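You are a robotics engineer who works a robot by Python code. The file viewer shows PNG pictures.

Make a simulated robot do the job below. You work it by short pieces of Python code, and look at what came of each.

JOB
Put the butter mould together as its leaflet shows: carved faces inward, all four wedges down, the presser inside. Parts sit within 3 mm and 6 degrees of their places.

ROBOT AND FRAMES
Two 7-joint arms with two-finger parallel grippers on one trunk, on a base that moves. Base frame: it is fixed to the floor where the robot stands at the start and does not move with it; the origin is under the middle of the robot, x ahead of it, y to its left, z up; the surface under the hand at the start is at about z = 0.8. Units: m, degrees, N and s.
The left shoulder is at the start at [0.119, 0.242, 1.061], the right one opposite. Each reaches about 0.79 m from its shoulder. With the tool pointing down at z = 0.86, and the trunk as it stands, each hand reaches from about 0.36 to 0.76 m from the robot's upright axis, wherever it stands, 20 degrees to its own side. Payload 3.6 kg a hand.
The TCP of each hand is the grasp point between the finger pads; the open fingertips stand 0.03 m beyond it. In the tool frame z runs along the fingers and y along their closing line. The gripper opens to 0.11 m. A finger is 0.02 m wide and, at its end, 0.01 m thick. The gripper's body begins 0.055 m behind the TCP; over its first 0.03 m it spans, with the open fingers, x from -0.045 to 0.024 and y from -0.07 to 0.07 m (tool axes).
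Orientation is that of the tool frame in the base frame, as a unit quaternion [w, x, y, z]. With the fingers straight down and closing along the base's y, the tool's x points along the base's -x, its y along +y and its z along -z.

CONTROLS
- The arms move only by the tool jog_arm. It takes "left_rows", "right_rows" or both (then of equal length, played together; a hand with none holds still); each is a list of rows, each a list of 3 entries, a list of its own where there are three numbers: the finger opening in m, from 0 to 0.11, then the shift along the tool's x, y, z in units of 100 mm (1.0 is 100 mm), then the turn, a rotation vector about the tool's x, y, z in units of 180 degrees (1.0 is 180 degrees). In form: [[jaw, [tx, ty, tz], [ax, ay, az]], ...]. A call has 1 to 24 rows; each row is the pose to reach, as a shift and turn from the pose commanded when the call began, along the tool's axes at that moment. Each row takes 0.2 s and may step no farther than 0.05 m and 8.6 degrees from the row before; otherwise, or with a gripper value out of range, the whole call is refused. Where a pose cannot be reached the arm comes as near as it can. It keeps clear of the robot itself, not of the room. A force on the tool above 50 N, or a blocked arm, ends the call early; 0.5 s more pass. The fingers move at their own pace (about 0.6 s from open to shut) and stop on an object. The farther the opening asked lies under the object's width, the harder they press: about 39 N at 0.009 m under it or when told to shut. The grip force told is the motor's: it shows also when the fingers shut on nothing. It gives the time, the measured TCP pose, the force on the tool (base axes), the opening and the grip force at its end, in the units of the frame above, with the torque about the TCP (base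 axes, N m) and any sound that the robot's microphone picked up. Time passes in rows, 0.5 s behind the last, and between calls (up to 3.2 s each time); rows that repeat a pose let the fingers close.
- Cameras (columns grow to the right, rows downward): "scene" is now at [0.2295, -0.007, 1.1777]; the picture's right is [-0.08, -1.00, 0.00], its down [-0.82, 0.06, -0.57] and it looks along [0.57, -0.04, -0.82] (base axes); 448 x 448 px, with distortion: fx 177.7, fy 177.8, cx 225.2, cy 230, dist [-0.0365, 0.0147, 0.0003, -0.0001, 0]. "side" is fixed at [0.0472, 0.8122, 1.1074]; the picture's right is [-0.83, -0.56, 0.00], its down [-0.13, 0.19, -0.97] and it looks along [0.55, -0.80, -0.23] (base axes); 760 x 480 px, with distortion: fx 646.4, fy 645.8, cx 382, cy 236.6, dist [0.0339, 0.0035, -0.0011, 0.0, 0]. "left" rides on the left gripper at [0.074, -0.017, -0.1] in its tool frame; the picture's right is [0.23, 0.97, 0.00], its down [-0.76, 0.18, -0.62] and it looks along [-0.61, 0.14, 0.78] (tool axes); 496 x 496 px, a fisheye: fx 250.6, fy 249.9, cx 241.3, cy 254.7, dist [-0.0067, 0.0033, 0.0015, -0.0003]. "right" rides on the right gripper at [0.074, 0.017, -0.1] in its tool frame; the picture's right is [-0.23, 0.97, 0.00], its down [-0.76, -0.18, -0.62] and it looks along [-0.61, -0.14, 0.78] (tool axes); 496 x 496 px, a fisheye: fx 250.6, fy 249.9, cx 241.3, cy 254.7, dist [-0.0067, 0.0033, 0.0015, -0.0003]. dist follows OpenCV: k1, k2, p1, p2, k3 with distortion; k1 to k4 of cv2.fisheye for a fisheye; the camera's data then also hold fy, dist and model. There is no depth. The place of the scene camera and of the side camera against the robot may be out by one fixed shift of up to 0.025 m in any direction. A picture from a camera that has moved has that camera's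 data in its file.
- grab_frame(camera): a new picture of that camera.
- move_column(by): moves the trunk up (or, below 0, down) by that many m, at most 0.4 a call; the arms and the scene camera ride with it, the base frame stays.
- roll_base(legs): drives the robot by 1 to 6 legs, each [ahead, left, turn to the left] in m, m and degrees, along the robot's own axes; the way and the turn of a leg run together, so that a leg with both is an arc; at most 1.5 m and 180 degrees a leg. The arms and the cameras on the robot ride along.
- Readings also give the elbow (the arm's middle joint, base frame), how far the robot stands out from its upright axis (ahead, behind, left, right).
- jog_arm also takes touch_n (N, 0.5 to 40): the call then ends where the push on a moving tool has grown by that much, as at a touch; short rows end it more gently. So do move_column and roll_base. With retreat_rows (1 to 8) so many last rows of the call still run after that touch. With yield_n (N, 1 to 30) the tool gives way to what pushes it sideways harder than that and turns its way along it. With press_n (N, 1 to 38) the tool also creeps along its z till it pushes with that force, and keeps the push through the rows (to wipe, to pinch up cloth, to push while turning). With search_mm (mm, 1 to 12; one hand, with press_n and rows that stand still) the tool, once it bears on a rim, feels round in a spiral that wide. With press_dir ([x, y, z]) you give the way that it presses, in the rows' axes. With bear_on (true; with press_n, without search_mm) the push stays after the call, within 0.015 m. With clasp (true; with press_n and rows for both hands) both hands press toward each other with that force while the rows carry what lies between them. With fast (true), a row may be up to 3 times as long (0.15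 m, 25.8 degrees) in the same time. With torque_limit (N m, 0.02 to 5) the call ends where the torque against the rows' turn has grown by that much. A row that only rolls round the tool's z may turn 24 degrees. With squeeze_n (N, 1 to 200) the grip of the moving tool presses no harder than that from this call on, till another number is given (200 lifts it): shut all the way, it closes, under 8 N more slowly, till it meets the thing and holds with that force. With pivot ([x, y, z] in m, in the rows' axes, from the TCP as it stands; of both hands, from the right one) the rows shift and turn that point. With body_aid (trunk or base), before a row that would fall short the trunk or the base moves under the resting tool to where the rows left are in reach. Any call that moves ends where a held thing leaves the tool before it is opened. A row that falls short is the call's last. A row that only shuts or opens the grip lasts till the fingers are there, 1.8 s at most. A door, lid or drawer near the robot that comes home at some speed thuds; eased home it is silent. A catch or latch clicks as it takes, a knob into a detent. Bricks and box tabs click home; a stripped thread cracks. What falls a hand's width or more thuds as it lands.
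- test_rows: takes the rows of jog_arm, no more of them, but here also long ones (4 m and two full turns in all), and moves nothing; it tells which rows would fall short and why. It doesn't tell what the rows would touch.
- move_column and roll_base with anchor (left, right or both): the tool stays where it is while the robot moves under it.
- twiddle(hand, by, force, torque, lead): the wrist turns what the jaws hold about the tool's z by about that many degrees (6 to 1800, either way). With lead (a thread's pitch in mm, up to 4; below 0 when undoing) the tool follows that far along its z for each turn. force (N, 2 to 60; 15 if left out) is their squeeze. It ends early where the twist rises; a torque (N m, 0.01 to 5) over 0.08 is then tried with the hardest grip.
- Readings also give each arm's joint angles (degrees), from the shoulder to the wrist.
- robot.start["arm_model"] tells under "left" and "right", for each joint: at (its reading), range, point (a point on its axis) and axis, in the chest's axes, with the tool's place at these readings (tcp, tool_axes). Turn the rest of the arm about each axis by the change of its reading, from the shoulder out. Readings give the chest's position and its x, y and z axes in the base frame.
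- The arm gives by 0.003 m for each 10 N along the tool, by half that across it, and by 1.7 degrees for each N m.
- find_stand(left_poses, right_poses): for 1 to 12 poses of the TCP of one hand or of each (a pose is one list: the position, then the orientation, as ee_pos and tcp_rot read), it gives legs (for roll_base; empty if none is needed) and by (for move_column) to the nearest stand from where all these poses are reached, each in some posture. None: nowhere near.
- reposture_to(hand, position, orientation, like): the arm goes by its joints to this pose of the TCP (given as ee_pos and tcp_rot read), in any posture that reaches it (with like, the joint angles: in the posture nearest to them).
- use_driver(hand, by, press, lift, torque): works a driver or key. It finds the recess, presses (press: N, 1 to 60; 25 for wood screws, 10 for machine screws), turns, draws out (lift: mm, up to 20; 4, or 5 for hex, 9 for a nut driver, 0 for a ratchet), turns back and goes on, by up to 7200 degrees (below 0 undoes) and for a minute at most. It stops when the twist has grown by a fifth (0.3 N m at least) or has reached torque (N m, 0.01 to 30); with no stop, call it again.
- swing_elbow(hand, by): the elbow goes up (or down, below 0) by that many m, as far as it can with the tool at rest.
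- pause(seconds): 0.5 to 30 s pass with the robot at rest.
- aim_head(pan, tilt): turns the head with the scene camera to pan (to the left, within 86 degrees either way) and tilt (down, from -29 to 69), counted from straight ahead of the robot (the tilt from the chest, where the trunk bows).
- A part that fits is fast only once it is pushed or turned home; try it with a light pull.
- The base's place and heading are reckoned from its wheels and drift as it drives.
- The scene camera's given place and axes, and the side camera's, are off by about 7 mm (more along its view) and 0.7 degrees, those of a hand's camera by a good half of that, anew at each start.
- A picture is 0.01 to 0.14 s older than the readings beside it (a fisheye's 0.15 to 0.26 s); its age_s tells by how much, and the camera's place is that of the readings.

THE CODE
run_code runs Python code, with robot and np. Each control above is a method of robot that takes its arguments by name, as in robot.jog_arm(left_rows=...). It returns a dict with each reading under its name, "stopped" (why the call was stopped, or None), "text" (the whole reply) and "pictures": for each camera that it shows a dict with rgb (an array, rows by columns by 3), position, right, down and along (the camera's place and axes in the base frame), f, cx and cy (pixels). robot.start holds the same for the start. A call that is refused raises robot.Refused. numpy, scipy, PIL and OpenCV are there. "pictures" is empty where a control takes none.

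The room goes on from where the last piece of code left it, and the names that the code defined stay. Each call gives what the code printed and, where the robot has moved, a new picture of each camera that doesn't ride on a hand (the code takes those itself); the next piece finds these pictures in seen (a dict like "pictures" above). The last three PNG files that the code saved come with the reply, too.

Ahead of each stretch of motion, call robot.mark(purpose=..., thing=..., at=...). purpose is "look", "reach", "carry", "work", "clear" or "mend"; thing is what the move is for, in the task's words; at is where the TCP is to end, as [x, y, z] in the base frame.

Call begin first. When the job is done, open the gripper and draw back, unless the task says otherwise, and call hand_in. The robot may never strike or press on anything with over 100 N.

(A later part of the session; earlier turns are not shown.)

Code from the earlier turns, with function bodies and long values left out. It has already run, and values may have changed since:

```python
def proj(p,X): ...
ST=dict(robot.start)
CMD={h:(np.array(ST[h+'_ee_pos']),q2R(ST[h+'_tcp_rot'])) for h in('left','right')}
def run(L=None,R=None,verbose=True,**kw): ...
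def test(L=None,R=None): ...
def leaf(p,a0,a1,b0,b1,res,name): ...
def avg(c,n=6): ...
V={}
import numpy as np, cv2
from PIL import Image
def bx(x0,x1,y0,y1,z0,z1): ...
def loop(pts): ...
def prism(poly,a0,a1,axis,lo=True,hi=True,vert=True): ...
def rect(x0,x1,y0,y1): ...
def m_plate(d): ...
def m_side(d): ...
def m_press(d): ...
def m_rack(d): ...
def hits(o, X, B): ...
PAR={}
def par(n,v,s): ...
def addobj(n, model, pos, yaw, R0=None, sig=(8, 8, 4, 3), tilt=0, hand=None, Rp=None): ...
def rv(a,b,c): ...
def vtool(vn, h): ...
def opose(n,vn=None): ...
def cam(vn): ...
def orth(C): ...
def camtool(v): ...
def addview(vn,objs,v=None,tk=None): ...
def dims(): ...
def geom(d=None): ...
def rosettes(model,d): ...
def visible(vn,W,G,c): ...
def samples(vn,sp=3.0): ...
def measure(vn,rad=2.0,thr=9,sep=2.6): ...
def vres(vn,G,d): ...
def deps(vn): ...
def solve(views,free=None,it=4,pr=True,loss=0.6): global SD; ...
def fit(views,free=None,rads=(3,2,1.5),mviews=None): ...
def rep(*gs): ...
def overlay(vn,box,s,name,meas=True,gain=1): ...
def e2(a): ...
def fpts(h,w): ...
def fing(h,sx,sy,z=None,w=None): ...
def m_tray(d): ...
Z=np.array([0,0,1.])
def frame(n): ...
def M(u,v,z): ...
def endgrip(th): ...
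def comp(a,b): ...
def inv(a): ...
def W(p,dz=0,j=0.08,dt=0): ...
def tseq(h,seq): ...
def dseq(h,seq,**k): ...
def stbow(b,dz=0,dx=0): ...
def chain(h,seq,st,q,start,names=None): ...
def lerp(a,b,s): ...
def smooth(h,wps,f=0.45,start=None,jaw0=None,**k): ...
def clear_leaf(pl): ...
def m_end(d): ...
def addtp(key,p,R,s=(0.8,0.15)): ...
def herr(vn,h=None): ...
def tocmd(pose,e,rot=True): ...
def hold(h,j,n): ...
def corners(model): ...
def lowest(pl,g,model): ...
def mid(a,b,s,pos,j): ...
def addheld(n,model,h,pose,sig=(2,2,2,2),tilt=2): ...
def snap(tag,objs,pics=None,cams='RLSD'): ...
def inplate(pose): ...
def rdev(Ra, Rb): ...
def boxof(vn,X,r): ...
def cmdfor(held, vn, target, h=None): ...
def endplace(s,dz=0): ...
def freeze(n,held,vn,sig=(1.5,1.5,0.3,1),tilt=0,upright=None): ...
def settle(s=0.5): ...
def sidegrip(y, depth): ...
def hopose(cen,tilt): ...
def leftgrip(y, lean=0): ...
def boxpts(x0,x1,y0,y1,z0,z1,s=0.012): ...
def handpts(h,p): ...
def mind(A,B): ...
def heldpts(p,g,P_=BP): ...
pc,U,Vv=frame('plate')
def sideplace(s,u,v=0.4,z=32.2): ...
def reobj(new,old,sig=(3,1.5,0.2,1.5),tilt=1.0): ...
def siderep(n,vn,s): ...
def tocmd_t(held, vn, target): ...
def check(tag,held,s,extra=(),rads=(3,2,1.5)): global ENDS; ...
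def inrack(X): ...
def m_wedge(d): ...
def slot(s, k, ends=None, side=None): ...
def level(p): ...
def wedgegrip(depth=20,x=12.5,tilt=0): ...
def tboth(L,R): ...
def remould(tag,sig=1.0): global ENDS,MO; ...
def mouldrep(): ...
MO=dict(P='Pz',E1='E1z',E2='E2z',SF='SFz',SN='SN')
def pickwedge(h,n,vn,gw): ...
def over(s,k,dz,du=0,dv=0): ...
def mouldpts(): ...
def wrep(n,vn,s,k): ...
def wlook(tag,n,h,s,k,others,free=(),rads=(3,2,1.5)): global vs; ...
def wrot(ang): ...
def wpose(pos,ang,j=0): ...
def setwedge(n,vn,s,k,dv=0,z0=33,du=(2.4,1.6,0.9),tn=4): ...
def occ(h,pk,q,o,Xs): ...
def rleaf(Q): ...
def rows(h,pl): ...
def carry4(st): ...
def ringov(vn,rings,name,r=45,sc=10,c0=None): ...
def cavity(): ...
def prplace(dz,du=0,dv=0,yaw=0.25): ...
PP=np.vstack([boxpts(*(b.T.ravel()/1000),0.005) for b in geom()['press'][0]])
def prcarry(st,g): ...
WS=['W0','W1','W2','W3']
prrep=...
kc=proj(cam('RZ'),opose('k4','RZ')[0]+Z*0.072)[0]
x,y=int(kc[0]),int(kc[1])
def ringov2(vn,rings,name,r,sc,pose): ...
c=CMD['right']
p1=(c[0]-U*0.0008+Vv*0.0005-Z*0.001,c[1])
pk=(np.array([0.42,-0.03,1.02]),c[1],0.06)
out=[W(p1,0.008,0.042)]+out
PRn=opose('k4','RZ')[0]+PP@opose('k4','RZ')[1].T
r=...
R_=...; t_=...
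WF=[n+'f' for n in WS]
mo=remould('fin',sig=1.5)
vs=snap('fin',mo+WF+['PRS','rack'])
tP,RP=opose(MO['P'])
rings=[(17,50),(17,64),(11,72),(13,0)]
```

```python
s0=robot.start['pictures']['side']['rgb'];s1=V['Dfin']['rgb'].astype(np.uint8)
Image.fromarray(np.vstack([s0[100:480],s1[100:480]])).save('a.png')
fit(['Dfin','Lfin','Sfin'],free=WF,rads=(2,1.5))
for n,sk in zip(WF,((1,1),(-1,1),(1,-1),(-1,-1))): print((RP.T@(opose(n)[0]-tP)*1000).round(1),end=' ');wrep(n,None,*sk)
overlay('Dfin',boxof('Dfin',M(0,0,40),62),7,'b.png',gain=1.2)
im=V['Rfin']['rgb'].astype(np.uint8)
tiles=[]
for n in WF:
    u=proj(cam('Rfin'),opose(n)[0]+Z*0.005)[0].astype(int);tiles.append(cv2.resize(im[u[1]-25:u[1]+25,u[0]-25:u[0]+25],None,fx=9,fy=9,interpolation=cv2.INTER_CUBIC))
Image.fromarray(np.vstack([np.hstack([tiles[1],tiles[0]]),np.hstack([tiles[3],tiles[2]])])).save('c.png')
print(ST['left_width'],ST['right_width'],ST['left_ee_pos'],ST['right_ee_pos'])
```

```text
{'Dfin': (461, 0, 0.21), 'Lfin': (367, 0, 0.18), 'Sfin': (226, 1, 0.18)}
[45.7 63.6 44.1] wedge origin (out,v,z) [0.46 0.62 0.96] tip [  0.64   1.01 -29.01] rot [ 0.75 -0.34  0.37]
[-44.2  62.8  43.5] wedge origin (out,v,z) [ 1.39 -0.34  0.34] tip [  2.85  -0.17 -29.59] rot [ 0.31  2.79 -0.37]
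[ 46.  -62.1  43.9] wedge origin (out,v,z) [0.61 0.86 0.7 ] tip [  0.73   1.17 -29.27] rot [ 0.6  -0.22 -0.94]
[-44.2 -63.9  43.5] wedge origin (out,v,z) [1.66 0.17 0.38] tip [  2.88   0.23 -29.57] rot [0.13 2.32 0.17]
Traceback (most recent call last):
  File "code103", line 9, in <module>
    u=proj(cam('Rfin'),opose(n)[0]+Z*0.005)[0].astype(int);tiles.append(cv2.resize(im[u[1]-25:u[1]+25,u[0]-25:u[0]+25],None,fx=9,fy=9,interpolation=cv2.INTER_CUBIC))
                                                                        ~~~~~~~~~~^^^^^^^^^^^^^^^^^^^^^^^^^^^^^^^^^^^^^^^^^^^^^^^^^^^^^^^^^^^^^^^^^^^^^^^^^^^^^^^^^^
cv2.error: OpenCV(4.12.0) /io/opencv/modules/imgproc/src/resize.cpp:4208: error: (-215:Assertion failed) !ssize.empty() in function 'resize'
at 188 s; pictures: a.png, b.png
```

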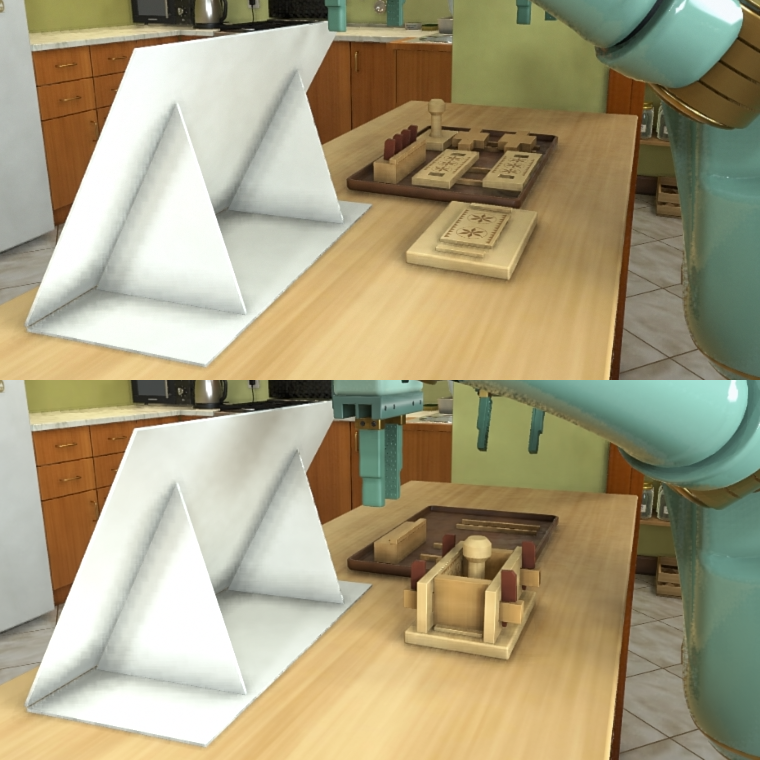

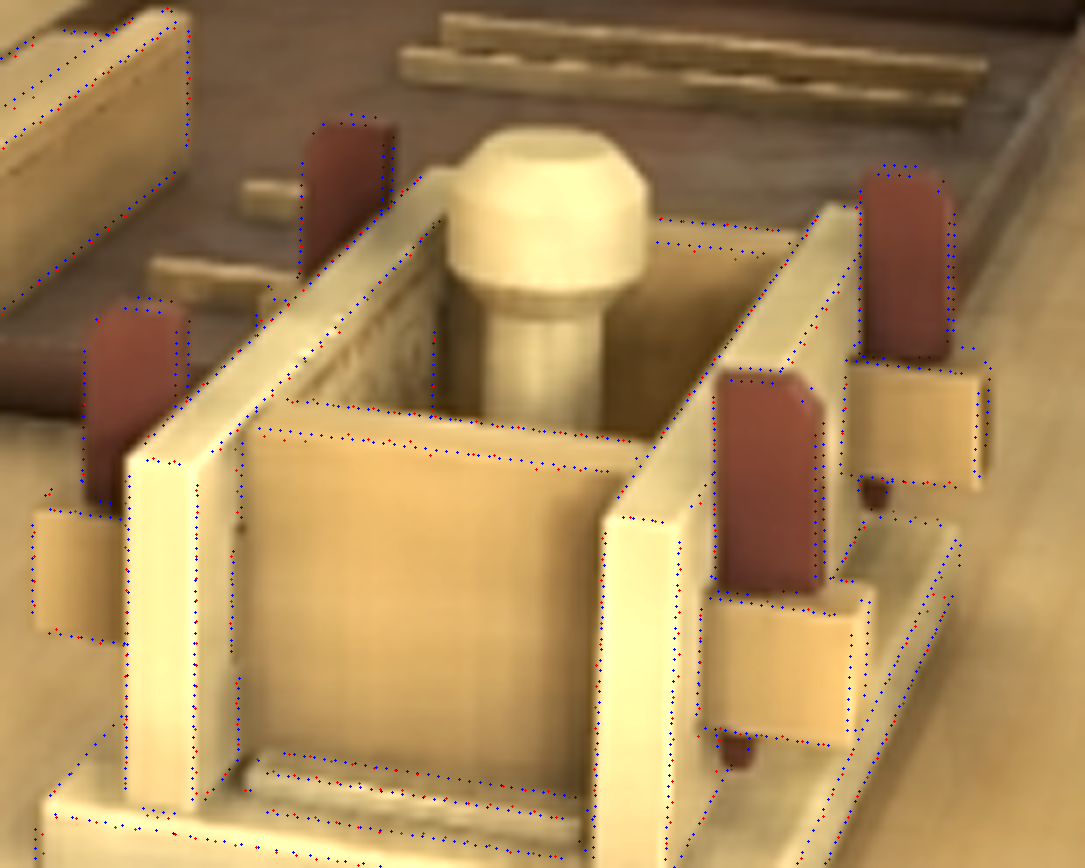

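Request:
hand_in()

```text
Handed in.
```

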